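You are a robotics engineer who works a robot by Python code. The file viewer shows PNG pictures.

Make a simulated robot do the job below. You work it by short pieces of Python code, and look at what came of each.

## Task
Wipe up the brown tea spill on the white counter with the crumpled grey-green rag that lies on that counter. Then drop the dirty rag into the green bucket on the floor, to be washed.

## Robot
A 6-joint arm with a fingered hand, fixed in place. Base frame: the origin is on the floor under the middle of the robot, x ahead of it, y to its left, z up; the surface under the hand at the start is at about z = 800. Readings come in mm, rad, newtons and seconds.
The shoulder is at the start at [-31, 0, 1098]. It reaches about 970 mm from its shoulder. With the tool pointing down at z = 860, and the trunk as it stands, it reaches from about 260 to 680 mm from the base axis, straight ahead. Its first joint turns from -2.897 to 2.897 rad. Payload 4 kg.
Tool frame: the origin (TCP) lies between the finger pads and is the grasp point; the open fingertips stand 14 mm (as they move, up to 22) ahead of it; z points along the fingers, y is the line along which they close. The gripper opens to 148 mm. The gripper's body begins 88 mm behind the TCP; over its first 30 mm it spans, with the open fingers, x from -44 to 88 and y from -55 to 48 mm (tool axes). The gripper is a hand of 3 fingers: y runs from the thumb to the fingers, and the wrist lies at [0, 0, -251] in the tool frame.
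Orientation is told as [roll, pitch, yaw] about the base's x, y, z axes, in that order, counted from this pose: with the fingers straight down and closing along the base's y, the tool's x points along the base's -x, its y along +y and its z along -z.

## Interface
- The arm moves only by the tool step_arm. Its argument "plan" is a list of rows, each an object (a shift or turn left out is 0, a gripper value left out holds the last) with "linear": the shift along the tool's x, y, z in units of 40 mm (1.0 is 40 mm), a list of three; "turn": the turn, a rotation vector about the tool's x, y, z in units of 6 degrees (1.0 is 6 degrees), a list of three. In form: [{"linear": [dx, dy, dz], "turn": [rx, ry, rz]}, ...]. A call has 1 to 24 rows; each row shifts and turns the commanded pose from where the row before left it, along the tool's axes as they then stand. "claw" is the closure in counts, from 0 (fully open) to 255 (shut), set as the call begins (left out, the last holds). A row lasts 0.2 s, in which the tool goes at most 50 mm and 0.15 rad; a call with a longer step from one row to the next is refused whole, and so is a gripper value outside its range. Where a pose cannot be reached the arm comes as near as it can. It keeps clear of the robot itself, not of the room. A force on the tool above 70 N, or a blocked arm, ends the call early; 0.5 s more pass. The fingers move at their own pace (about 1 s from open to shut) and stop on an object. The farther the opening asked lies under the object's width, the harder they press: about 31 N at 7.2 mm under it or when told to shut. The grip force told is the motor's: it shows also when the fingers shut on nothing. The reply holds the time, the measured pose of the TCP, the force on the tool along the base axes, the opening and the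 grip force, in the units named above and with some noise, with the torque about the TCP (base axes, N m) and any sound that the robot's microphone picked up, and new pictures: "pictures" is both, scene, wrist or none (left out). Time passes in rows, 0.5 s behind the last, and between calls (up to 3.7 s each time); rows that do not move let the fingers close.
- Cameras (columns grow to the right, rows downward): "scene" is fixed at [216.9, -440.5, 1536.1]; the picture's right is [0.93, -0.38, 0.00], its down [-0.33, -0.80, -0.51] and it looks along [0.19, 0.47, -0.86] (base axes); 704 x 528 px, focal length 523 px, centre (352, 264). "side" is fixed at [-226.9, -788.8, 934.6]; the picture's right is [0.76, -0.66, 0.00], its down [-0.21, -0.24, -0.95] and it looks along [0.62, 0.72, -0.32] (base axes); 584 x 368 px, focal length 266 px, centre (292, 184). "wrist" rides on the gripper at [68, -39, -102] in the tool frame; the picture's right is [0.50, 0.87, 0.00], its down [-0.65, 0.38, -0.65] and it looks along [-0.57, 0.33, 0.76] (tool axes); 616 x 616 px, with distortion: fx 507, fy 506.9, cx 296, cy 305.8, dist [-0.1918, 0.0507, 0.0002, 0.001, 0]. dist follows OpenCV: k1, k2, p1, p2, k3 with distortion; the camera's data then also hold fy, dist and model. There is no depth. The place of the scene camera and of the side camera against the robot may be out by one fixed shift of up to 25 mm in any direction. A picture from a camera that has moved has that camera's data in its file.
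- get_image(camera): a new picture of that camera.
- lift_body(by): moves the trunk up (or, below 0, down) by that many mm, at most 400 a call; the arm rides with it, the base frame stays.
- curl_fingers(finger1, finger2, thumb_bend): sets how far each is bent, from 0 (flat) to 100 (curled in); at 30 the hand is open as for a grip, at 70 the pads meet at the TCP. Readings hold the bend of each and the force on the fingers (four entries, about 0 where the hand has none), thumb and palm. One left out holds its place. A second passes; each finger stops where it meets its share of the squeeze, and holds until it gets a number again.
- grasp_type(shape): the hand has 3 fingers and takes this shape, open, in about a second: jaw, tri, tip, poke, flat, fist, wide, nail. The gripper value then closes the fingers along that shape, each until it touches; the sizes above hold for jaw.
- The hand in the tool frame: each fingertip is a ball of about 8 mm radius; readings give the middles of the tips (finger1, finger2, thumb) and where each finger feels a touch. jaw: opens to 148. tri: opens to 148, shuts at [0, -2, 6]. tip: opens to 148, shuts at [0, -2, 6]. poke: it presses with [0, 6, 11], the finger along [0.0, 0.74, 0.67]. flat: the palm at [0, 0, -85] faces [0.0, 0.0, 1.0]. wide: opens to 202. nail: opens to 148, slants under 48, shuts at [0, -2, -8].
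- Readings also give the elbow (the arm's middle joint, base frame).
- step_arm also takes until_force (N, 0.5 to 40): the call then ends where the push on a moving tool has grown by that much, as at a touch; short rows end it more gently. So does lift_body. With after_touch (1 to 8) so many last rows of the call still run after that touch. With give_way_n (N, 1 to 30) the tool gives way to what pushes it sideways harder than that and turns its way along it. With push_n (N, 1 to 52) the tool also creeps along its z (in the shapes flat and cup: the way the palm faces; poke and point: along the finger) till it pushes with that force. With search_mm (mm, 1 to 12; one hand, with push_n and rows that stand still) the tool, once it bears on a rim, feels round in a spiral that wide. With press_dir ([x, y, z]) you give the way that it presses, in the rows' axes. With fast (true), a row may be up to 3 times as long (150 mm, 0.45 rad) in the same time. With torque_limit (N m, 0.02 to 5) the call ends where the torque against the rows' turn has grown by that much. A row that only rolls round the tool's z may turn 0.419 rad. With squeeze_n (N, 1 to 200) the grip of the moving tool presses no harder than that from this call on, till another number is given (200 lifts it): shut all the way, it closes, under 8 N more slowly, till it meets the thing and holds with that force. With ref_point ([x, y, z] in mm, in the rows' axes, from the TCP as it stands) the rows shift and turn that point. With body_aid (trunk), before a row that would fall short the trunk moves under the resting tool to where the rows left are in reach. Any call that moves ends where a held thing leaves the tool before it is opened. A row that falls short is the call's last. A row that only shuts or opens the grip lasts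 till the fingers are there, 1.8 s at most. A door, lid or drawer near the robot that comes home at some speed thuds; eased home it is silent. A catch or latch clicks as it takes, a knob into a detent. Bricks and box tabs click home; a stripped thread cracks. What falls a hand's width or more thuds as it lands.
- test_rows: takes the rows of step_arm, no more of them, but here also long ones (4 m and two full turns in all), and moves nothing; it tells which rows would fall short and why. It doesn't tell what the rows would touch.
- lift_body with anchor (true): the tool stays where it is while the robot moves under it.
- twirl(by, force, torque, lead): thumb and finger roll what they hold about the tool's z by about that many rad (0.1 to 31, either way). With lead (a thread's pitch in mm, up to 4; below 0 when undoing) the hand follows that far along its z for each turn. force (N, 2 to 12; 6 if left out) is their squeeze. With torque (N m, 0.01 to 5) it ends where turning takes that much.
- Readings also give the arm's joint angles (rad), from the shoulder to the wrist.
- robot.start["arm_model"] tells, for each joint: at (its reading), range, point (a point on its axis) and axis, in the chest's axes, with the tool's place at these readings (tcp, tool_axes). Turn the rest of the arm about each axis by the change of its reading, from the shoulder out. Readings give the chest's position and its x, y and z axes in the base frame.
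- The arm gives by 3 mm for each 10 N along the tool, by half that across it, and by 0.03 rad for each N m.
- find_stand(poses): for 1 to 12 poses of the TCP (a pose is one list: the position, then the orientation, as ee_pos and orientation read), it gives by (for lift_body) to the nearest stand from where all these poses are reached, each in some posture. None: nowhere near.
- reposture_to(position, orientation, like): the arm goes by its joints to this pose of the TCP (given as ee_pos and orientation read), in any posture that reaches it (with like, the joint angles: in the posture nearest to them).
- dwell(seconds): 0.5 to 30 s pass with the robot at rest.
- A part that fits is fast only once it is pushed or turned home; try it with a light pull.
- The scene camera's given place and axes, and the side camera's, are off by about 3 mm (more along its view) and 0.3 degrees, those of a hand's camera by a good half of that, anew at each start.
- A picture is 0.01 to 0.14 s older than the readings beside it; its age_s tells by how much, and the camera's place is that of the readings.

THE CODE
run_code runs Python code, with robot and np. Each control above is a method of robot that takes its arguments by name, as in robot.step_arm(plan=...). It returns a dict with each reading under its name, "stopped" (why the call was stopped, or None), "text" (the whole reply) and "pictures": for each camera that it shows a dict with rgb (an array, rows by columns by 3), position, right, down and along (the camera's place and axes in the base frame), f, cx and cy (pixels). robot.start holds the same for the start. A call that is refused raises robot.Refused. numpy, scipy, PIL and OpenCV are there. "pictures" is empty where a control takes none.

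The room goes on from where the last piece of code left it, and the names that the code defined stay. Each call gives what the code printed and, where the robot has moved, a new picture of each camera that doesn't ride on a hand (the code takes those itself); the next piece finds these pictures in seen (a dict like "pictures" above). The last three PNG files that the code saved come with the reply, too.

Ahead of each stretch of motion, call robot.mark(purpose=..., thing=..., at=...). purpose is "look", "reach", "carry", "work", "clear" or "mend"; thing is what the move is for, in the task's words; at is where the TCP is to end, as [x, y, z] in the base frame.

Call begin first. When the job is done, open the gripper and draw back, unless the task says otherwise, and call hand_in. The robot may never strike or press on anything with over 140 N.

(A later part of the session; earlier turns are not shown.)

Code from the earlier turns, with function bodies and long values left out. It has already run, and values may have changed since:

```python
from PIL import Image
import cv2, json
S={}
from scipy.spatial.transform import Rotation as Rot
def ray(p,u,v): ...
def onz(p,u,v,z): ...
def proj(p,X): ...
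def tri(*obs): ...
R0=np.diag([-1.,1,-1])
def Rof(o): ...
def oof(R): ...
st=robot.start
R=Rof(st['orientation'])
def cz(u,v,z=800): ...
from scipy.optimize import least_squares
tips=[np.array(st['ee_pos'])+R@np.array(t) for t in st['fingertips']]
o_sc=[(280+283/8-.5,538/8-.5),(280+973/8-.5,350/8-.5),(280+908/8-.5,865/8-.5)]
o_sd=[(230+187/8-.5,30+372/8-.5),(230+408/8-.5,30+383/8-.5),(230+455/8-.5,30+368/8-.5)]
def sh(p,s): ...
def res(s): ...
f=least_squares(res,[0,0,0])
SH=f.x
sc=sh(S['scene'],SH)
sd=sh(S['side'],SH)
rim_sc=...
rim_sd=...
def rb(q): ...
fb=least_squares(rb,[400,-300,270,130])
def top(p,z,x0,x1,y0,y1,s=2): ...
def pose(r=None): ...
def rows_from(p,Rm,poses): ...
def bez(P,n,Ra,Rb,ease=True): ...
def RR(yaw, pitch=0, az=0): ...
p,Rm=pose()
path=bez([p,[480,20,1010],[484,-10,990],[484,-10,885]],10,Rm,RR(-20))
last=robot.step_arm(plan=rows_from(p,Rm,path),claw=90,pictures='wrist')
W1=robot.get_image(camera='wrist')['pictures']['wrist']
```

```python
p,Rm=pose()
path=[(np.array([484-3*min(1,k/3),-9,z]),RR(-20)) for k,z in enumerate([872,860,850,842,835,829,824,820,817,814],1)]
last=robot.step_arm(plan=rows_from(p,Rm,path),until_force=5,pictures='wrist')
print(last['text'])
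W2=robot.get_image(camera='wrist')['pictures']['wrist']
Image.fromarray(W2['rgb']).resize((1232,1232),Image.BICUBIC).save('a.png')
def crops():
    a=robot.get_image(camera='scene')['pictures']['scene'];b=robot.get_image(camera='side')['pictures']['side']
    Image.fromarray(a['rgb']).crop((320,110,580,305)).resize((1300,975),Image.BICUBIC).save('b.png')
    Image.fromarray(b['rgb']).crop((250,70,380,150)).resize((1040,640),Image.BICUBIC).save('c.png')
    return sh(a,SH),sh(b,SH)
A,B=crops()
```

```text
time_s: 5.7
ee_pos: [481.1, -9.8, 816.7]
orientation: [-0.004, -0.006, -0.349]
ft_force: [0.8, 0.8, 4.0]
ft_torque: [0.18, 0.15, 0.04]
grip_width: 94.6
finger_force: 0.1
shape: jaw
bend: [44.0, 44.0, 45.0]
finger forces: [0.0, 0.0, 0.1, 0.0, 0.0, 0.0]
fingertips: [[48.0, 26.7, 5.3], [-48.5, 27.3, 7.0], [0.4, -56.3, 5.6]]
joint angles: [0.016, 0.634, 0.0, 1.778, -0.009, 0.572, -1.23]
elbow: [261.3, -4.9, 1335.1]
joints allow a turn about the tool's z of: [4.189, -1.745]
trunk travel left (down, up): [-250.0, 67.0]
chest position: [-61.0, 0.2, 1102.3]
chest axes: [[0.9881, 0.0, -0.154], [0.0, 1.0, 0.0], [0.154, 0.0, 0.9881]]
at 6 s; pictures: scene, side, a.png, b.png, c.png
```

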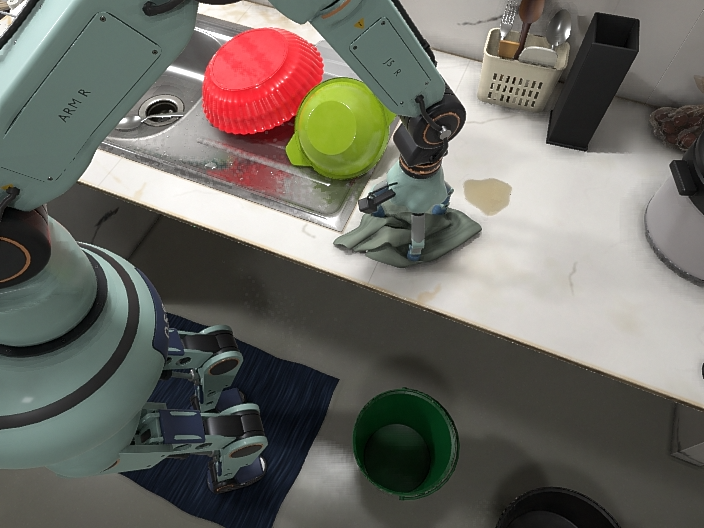

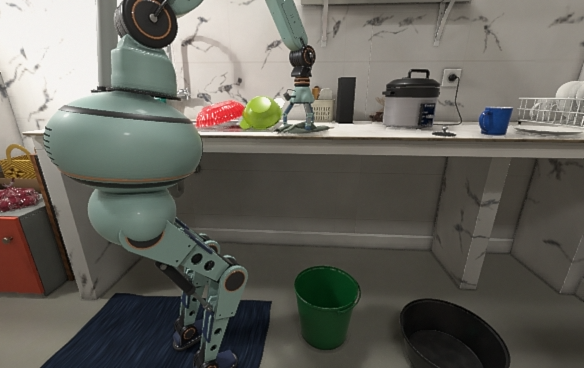

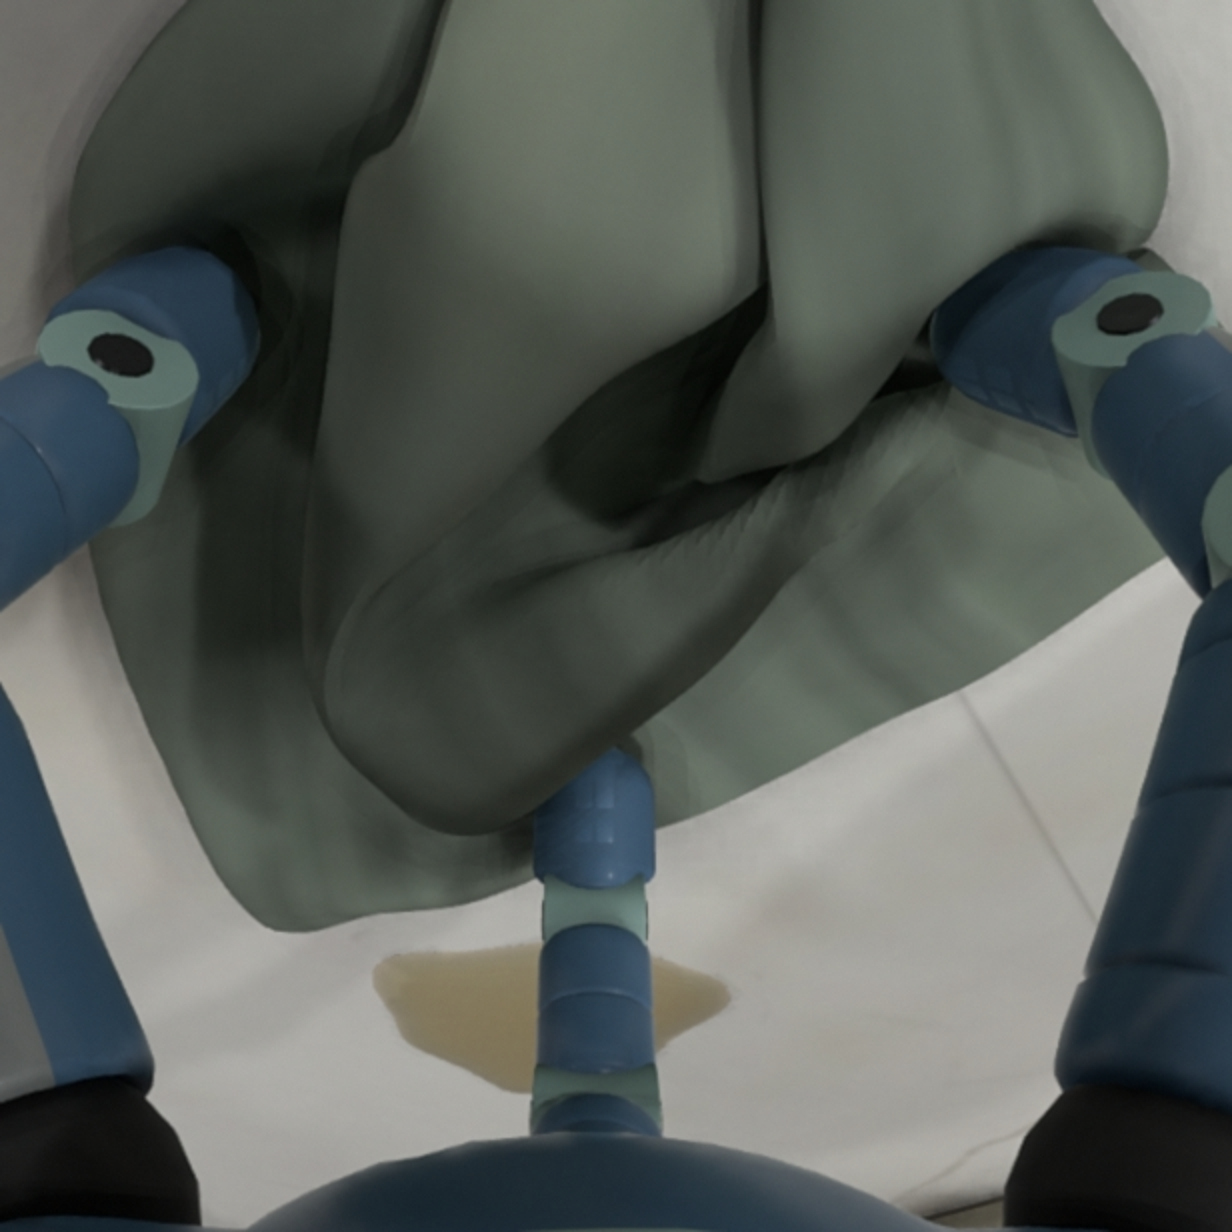

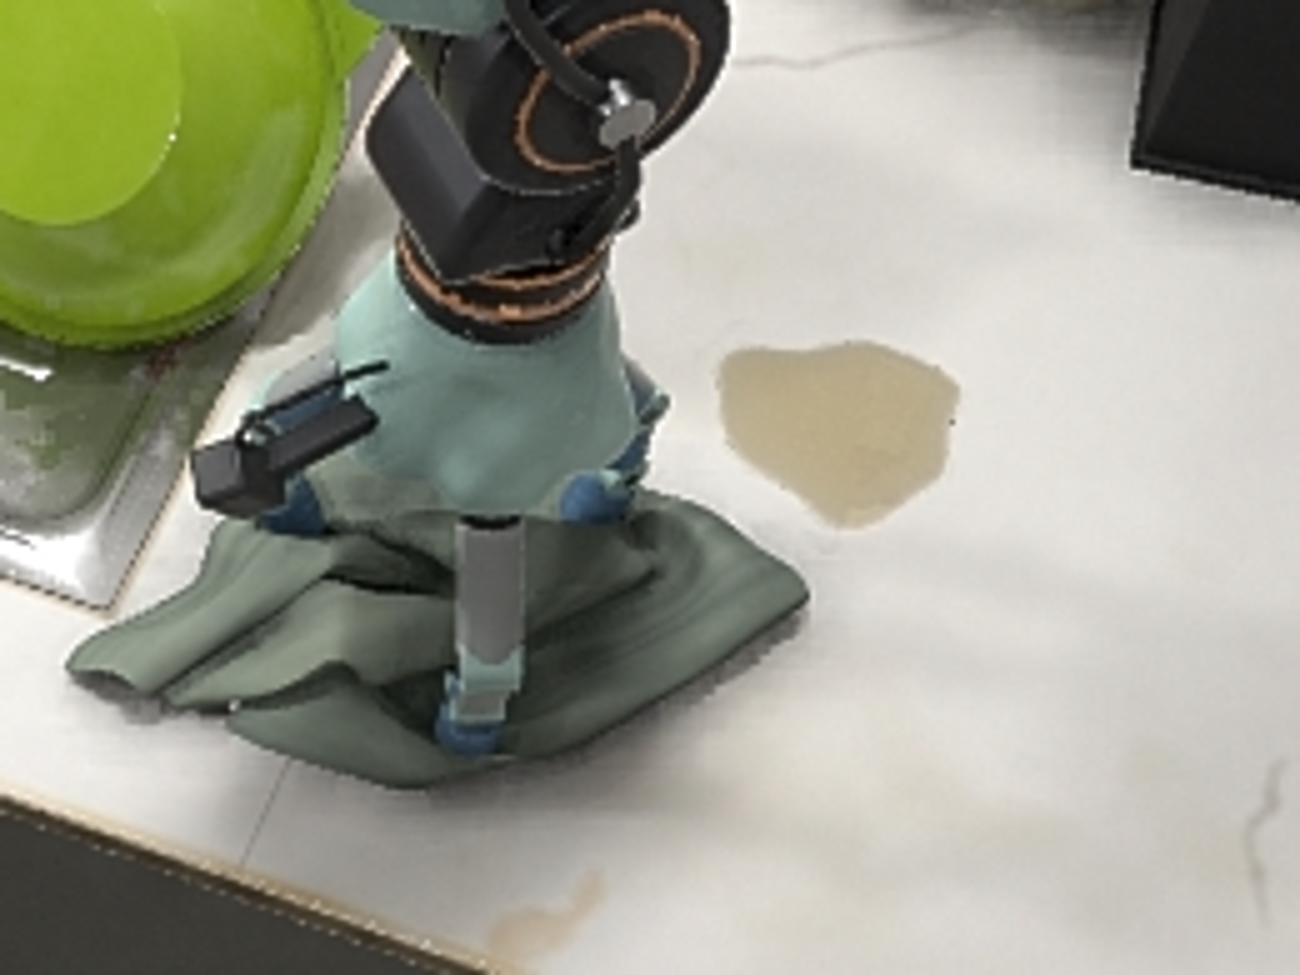

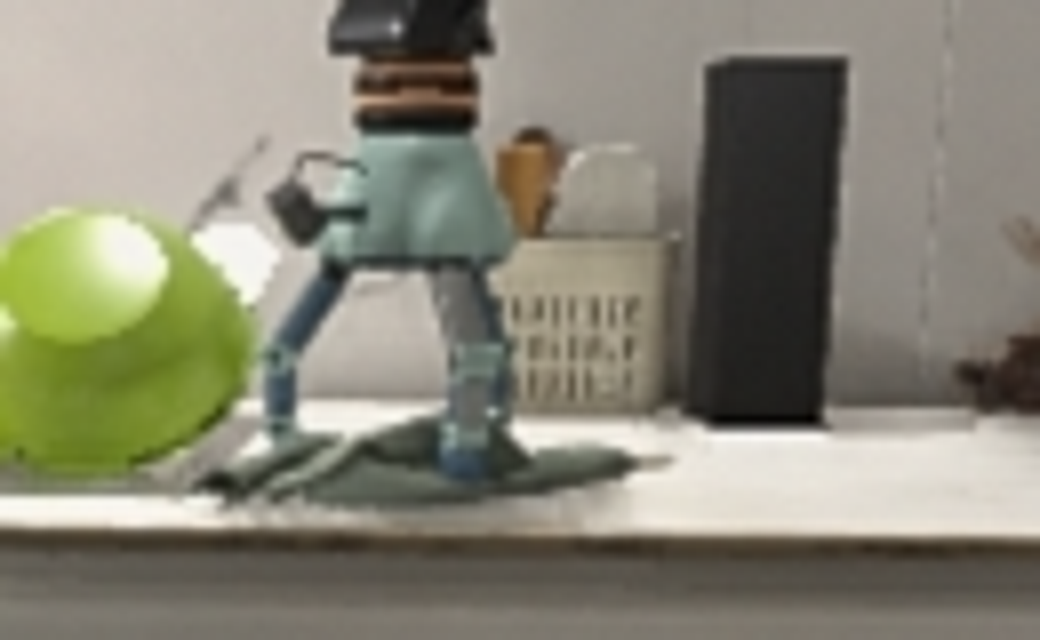

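```python
robot.mark(purpose='reach',thing='crumpled grey-green rag',at=[481,-10,817])
last=robot.step_arm(plan=[{}]*6,claw=255,push_n=4,pictures='wrist')
print(last['text'])
def wr():
    W=robot.get_image(camera='wrist')['pictures']['wrist']
    Image.fromarray(W['rgb']).resize((924,924),Image.BICUBIC).save('a.png');return W
W3=wr();A,B=crops()
```

```text
time_s: 7.7
ee_pos: [480.9, -10.2, 815.9]
orientation: [-0.008, -0.004, -0.351]
ft_force: [0.1, 0.7, 3.4]
mean force: [-0.31, 0.27, 3.98]
ft_torque: [0.0, 0.07, 0.01]
grip_width: 57.3
finger_force: 0.1
shape: jaw
bend: [53.0, 54.0, 55.0]
finger forces: [0.0, 0.0, 0.1, 0.0, 0.0, 0.0]
fingertips: [[33.8, 18.9, 5.0], [-32.0, 19.0, 5.7], [-0.3, -34.5, 6.1]]
joint angles: [0.016, 0.634, 0.0, 1.778, -0.009, 0.574, -1.23]
elbow: [261.3, -4.9, 1335.1]
joints allow a turn about the tool's z of: [4.189, -1.745]
trunk travel left (down, up): [-250.0, 67.0]
chest position: [-61.1, 0.2, 1102.2]
chest axes: [[0.9881, 0.0, -0.1539], [0.0, 1.0, 0.0], [0.1539, 0.0, 0.9881]]
at 8 s; pictures: scene, side, a.png, b.png, c.png
```

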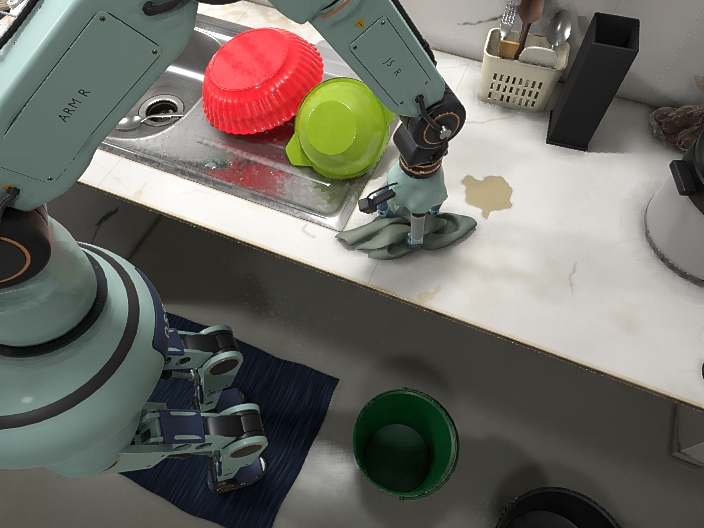

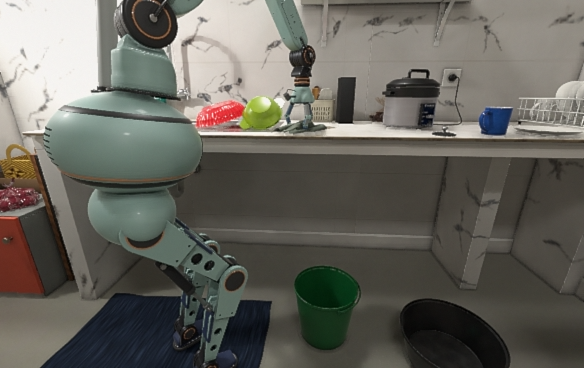

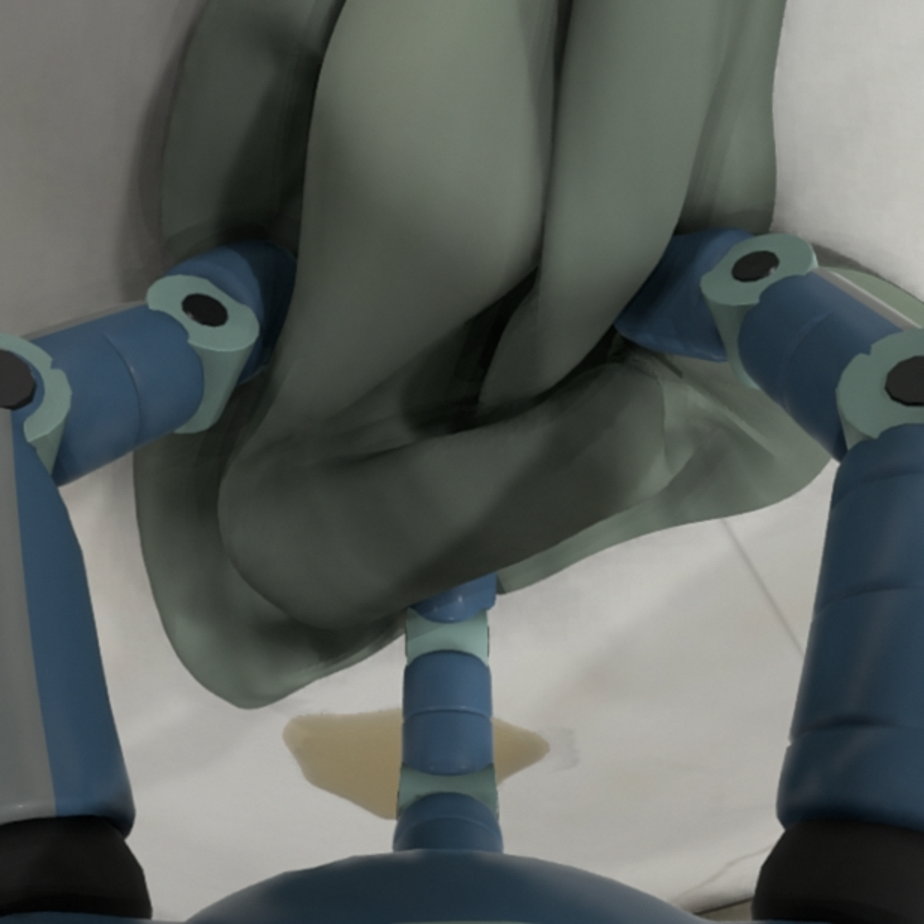

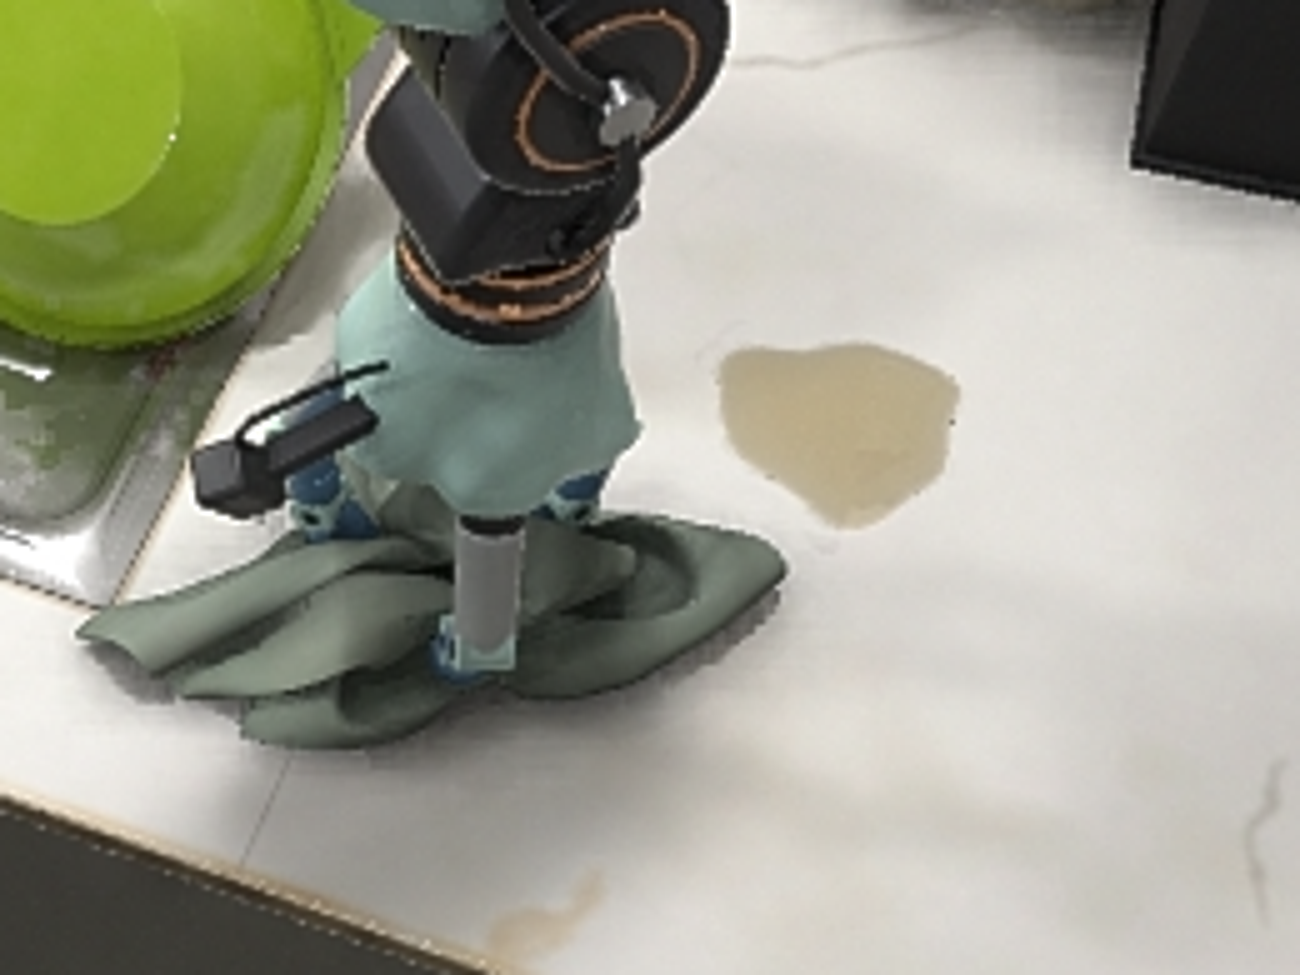

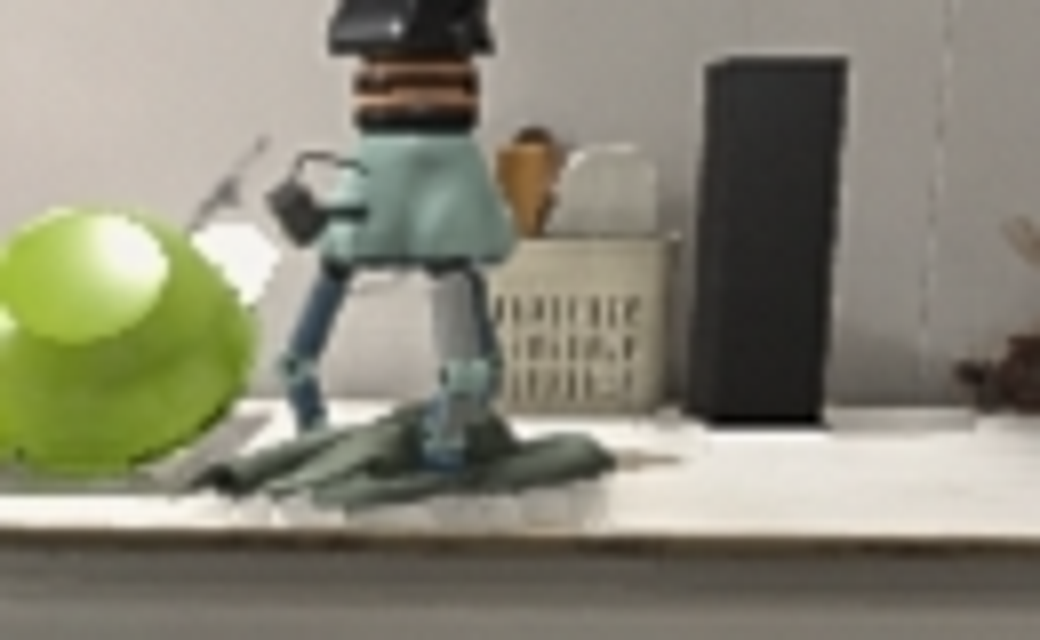

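```python
Image.fromarray(seen['scene']['rgb']).crop((320,110,580,305)).resize((1300,975),Image.BICUBIC).save('prev.png')
last=robot.step_arm(plan=[{}]*3,claw=255)
print(last['text'])
W3=wr();A,B=crops()
```

```text
time_s: 11.2
ee_pos: [481.2, -10.3, 816.1]
orientation: [-0.007, -0.007, -0.349]
ft_force: [0.8, -0.4, 3.2]
mean force: [0.21, -0.56, 3.76]
ft_torque: [0.02, -0.02, -0.02]
grip_width: 7.4
finger_force: 31.1
shape: jaw
bend: [70.0, 68.0, 70.0]
finger forces: [0.1, 0.0, 0.0, 0.0, 0.0, 0.1]
fingertips: [[12.5, 7.3, -1.1], [-7.6, 8.2, 6.0], [0.2, -4.8, 4.7]]
joint angles: [0.016, 0.632, 0.0, 1.778, -0.01, 0.571, -1.229]
elbow: [261.0, -0.8, 1335.3]
joints allow a turn about the tool's z of: [4.189, -1.745]
trunk travel left (down, up): [-250.0, 67.0]
chest position: [-61.0, 0.2, 1102.2]
chest axes: [[0.9881, 0.0, -0.154], [0.0, 1.0, 0.0], [0.154, 0.0, 0.9881]]
at 11 s; pictures: scene, side, a.png, b.png, c.png
```

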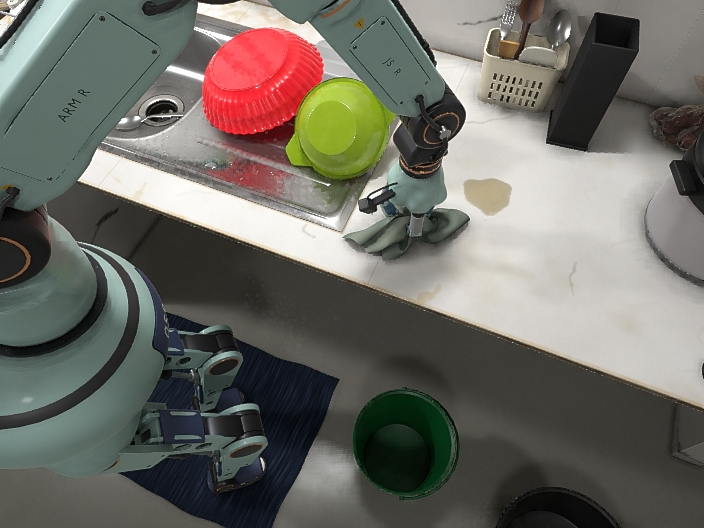

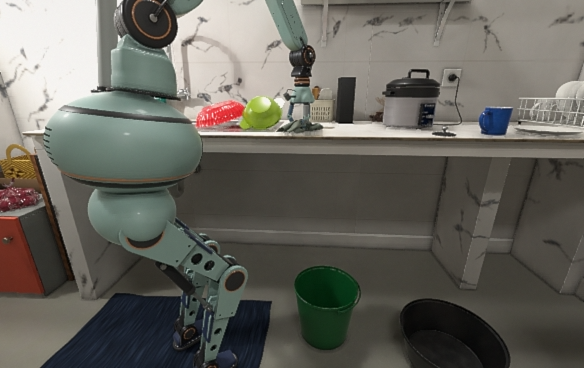

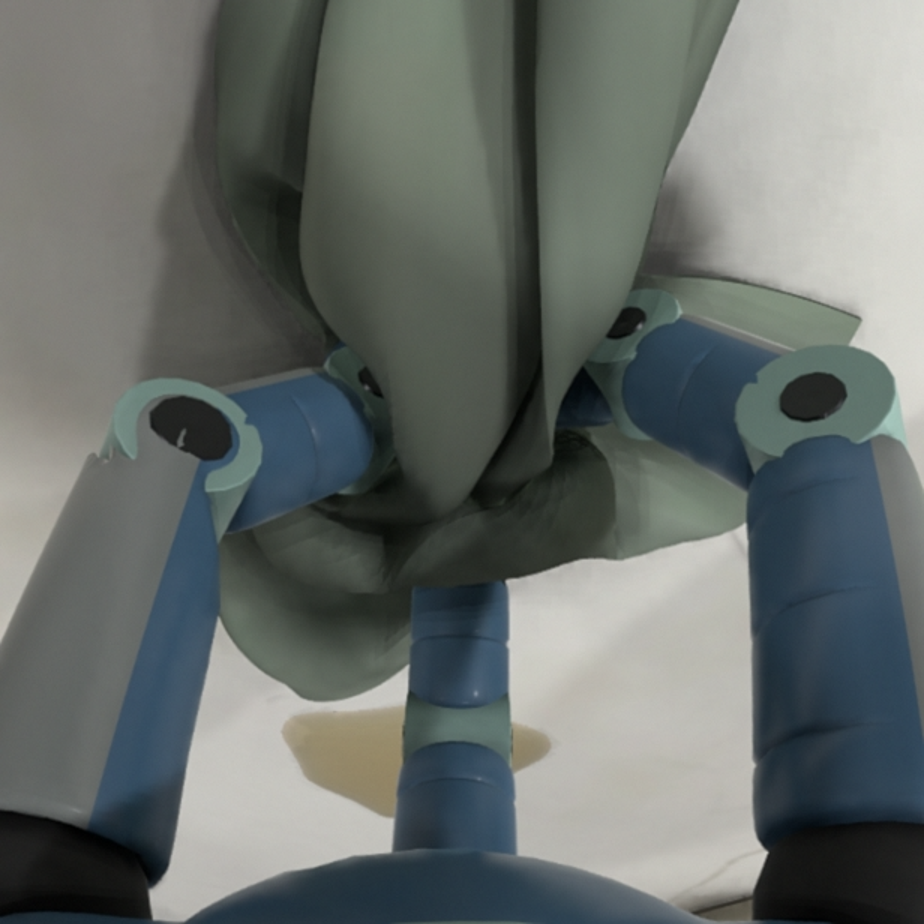

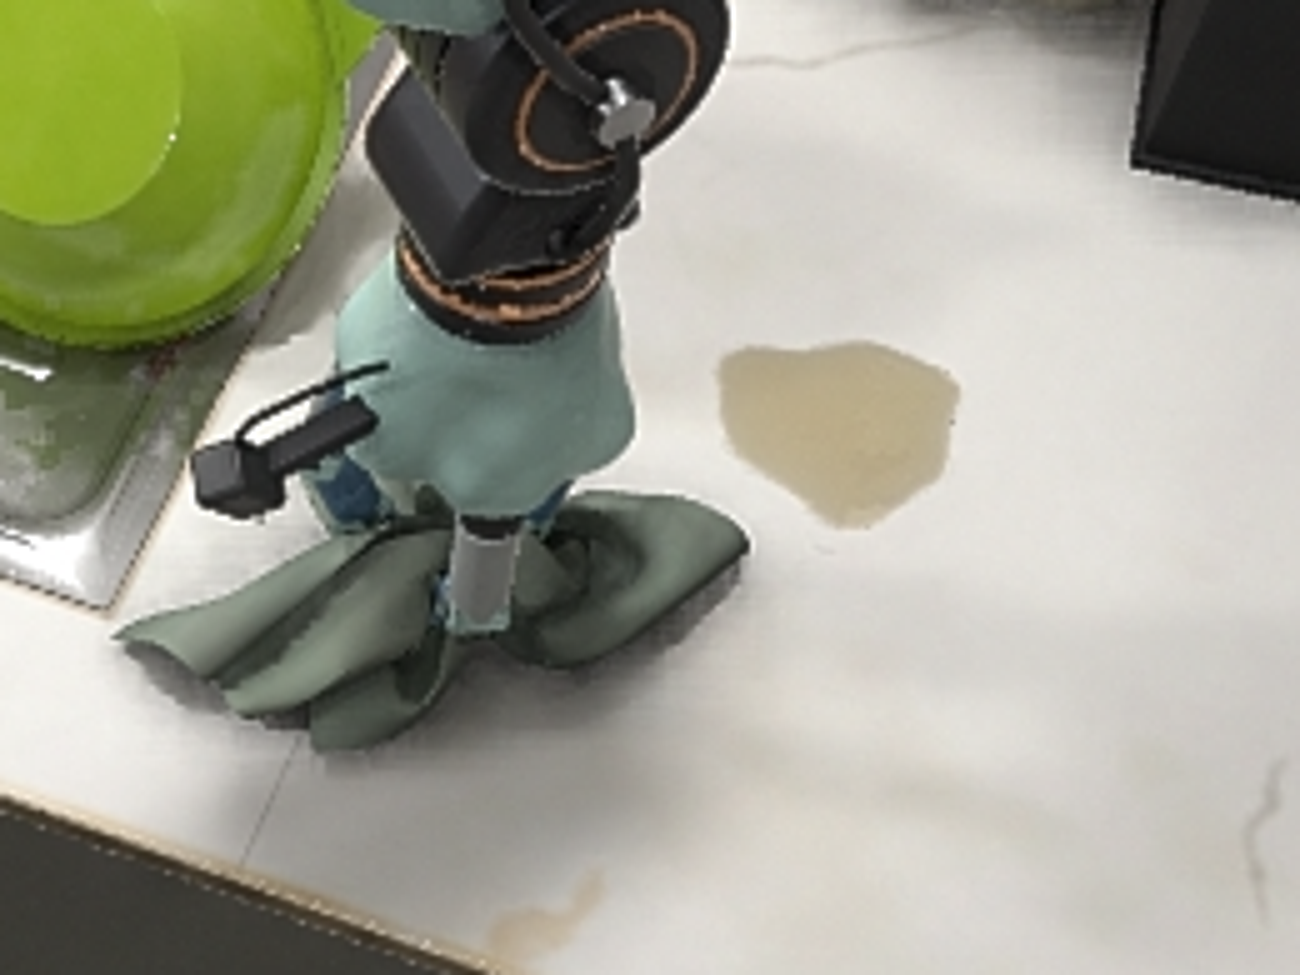

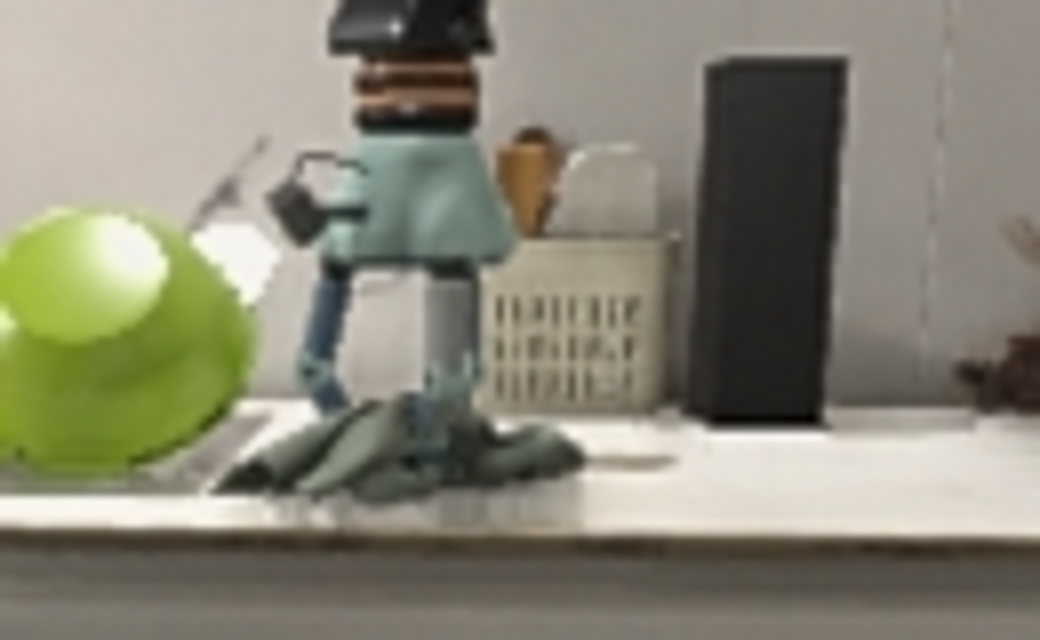

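```python
from scipy.interpolate import splprep, splev
def curve(pts,n,ease=0.3):
    pts=np.array(pts,float)
    tck,u=splprep(pts.T,s=0,k=min(3,len(pts)-1))
    C=np.array(splev(np.linspace(0,1,1000),tck)).T
    L=np.r_[0,np.cumsum(np.linalg.norm(np.diff(C,axis=0),axis=1))]
    s=np.arange(1,n+1)/n;s=(1-ease)*s+ease*(3*s*s-2*s**3)
    return np.array([np.interp(s*L[-1],L,C[:,j]) for j in range(pts.shape[1])]).T,L[-1]
p,Rm=pose()
C,L=curve([p[:2],(540,-12),(600,-14),(650,-14),(678,-2),(682,16),(665,31),(635,35),(605,33)],24)
print(L)
path=[(np.array([x,y,p[2]]),RR(-20,10*min(1,(k+1)/13))) for k,(x,y) in enumerate(C)]
rows=rows_from(p,Rm,path)
t=robot.test_rows(plan=rows);print(t['text'])
assert 'every row' in t['text']
robot.mark(purpose='work',thing='brown tea spill',at=[605,33,816])
last=robot.step_arm(plan=rows,push_n=6)
print(last['text'])
W3=wr();A,B=crops()
```

```text
303.34608348497716
every row is in reach
fingertips at the last pose, as now bent (base frame): [[597.0, 44.0, 814.0], [617.0, 38.0, 810.0], [605.0, 29.0, 809.0]]
time_s: 16.4
ee_pos: [608.3, 33.3, 814.9]
orientation: [0.063, -0.17, -0.358]
ft_force: [3.1, 0.1, 10.0]
ft_torque: [-0.02, -0.02, -0.02]
grip_width: 7.0
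finger_force: 31.1
shape: jaw
bend: [70.0, 68.0, 70.0]
finger forces: [0.1, 0.0, 0.0, 0.0, 3.5, 0.1]
fingertips: [[12.5, 7.3, -1.1], [-8.3, 9.4, 6.0], [0.2, -4.8, 4.7]]
touch: [-, -, [5.0, -5.3, 13.8]]
joint angles: [-0.056, 0.801, 0.0, 1.415, -0.033, 0.592, -1.138]
elbow: [298.7, 16.7, 1285.4]
joints allow a turn about the tool's z of: [4.014, -1.745]
trunk travel left (down, up): [-250.0, 67.0]
chest position: [-61.3, 0.2, 1102.2]
chest axes: [[0.9881, 0.0, -0.1536], [0.0, 1.0, 0.0], [0.1536, 0.0, 0.9881]]
at 16 s; pictures: scene, side, a.png, b.png, c.png
```

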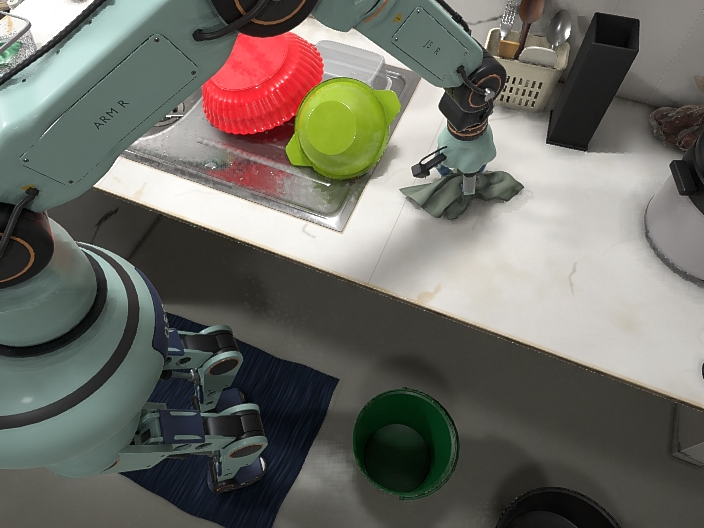

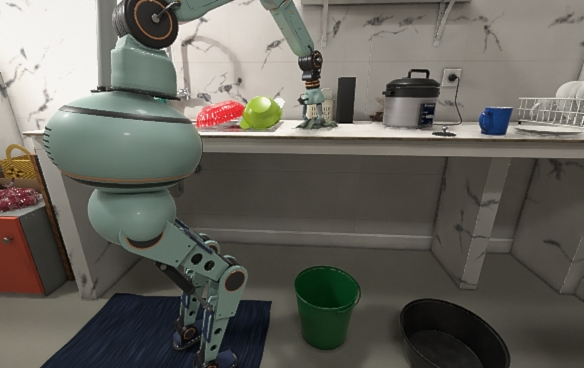

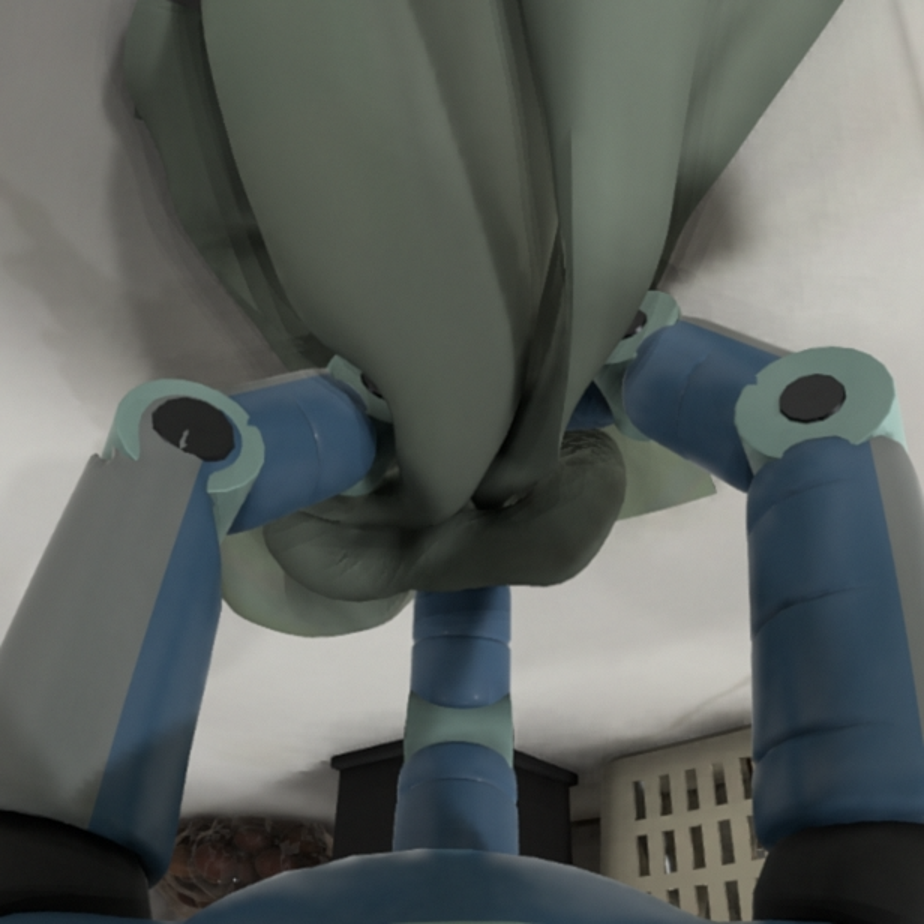

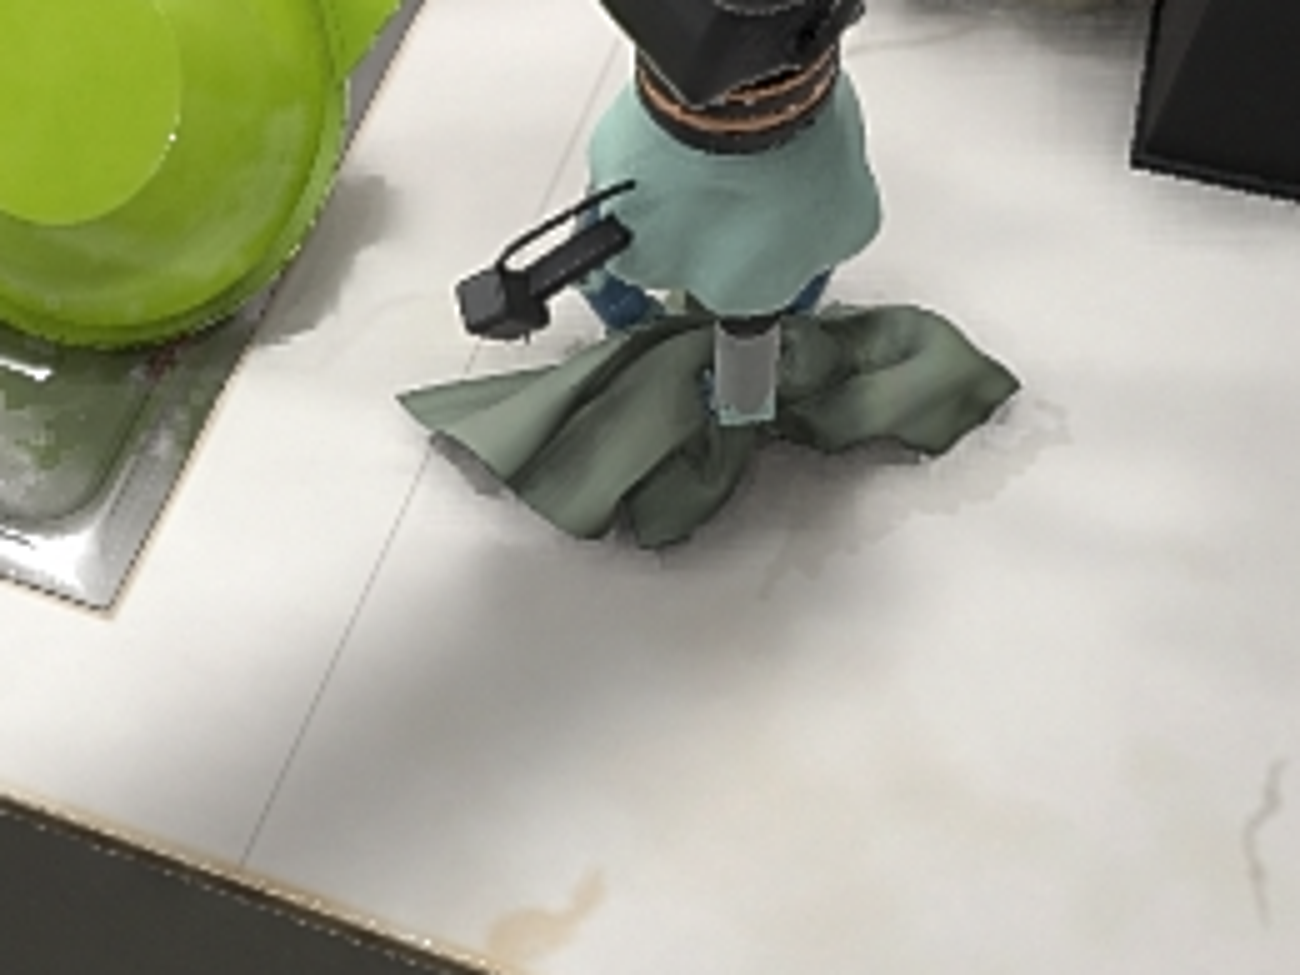

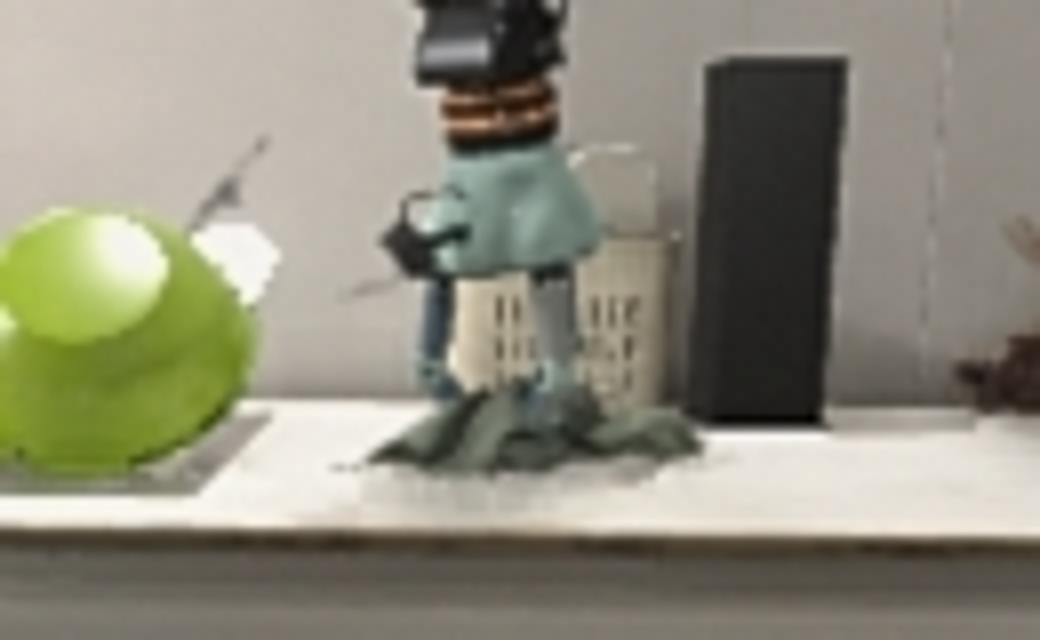

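```python
def avg(cam,n=6):
    ps=[robot.get_image(camera=cam)['pictures'][cam] for _ in range(n)]
    q=dict(ps[0]);q['rgb']=np.mean([x['rgb'].astype('f4') for x in ps],0)
    return sh(q,SH) if cam!='wrist' else q
def enh(q,lo=150,hi=235):
    e=dict(q);e['rgb']=np.clip((q['rgb'].astype('f4')-lo)*255/(hi-lo),0,255).astype('u1');return e
def yel(q):
    r=q['rgb'].astype('f4');y=(r[...,0]-r[...,2])/(r[...,0]+1)
    e=dict(q);e['rgb']=np.repeat(np.clip(255-(y-0.0)*255/0.12,0,255).astype('u1')[...,None],3,2);return e
A=avg('scene')
box=(440,800,-160,160,2.2)
Image.fromarray(np.hstack([top(enh(sc),801,*box),top(enh(A),801,*box)])).save('a.png')
Image.fromarray(np.hstack([top(yel(sc),801,*box),top(yel(A),801,*box)])).save('b.png')
```

```text
at 16 s; pictures: a.png, b.png
```

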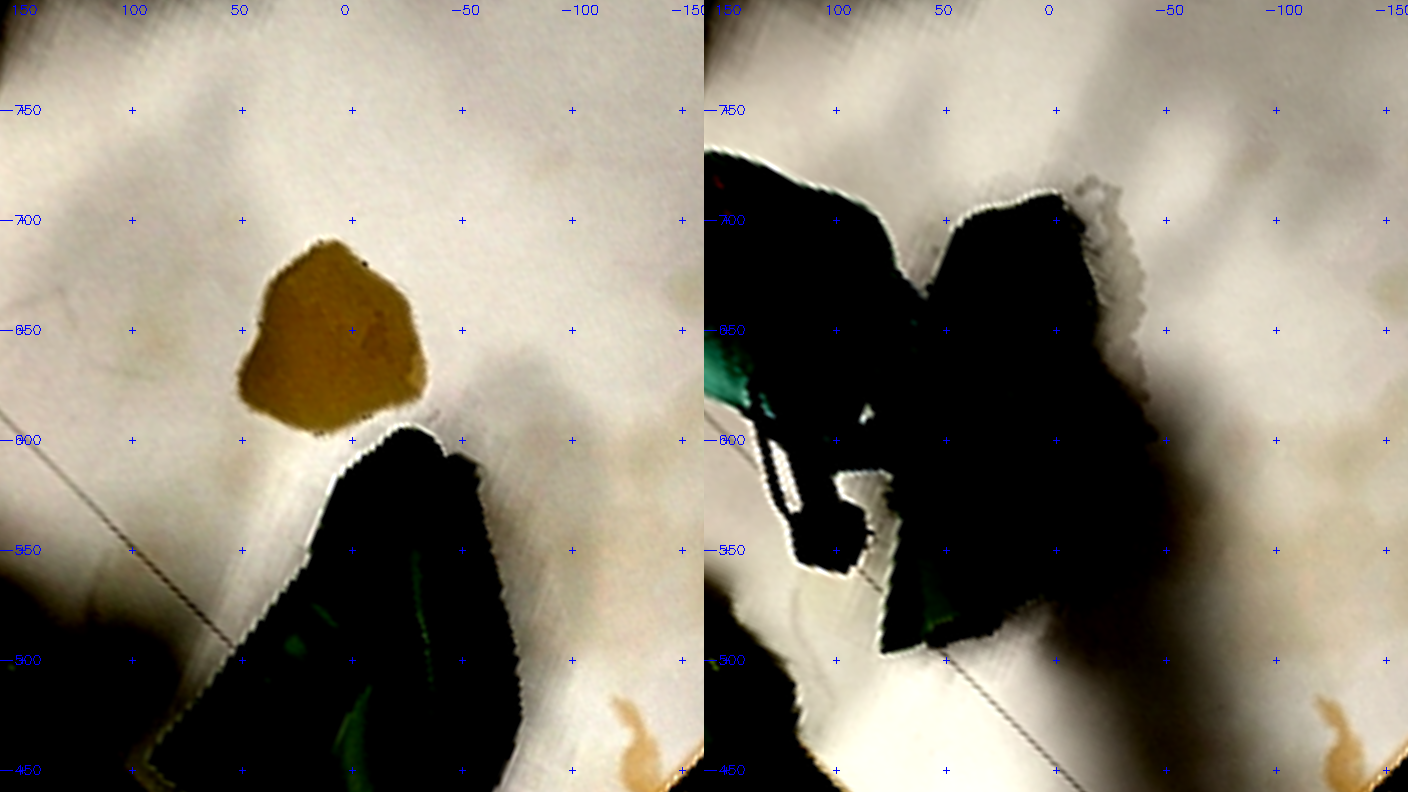

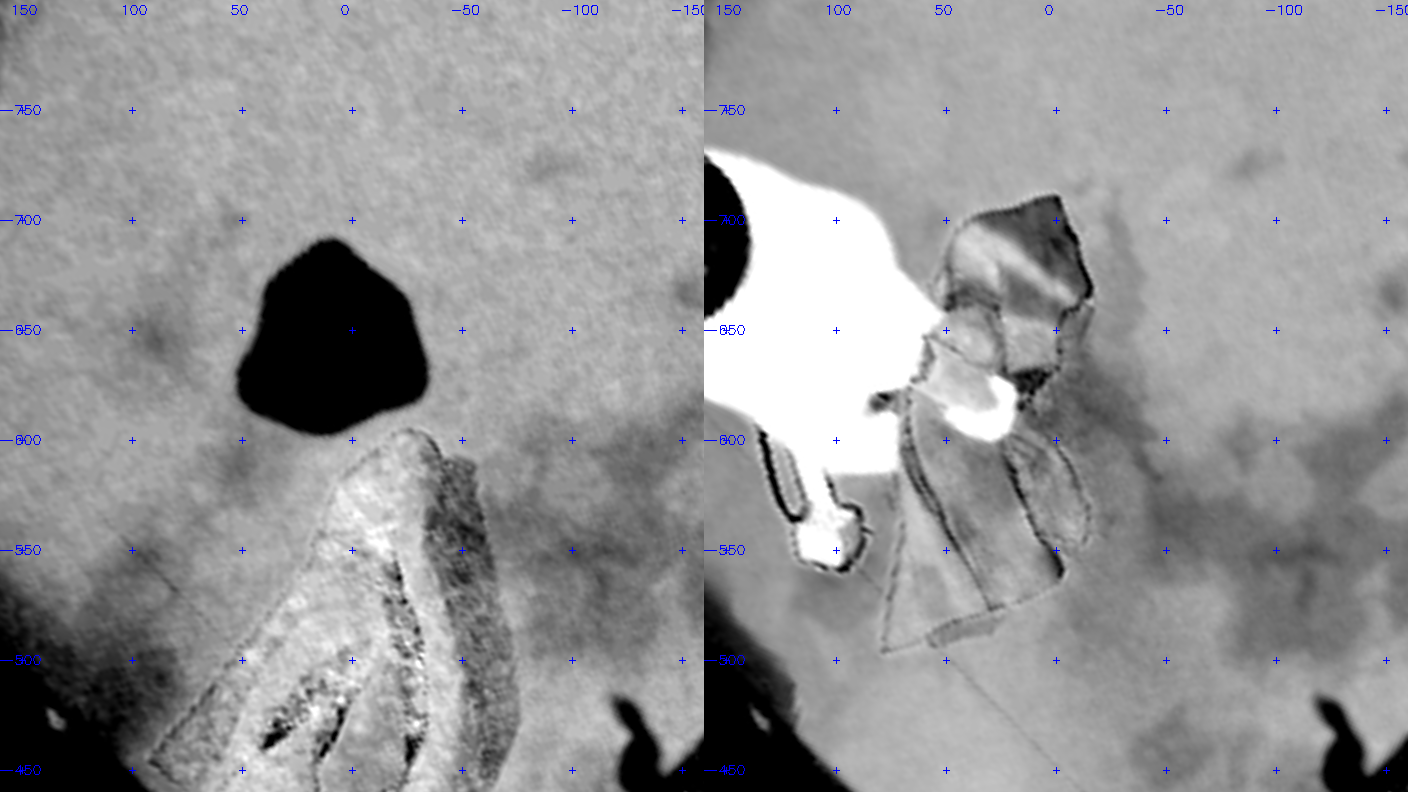

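```python
p,Rm=pose()
C,L=curve([p[:2],(598,22),(606,10),(640,9),(680,10),(704,2),(707,-16),(688,-28),(650,-34),(610,-38),(570,-44)],24)
print(L)
path=[(np.array([x,y,p[2]]),RR(-20,10)) for k,(x,y) in enumerate(C)]
rows=rows_from(p,Rm,path)
t=robot.test_rows(plan=rows);print(t['text'])
assert 'every row' in t['text']
robot.mark(purpose='work',thing='brown tea spill',at=[570,-44,815])
last=robot.step_arm(plan=rows,push_n=6)
print(last['text'])
W3=wr();A,B=crops()
A=avg('scene')
Image.fromarray(np.hstack([top(enh(A,120,235),801,*box),top(yel(A),801,*box)])).save('c.png')
```

```text
294.387862955037
every row is in reach
fingertips at the last pose, as now bent (base frame): [[560.0, -34.0, 809.0], [580.0, -38.0, 806.0], [568.0, -48.0, 805.0]]
time_s: 21.6
ee_pos: [571.3, -44.3, 814.1]
orientation: [0.061, -0.164, -0.345]
ft_force: [3.5, 1.2, 11.5]
ft_torque: [-0.01, -0.03, 0.03]
grip_width: 6.2
finger_force: 31.2
shape: jaw
bend: [70.0, 68.0, 70.0]
finger forces: [0.0, 0.0, 0.1, 0.0, 3.9, 0.0]
fingertips: [[12.4, 8.1, -0.3], [-8.3, 9.4, 6.0], [0.2, -4.8, 4.7]]
touch: [-, -, [4.8, -5.1, 14.3]]
joint angles: [0.08, 0.728, 0.0, 1.58, 0.061, 0.506, -1.358]
elbow: [280.9, -21.7, 1307.1]
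joints allow a turn about the tool's z of: [4.363, -1.571]
trunk travel left (down, up): [-250.0, 67.0]
chest position: [-60.2, 0.1, 1102.3]
chest axes: [[0.9881, 0.0, -0.1536], [0.0, 1.0, -0.0001], [0.1536, 0.0001, 0.9881]]
at 22 s; pictures: scene, side, a.png, b.png, c.png
```

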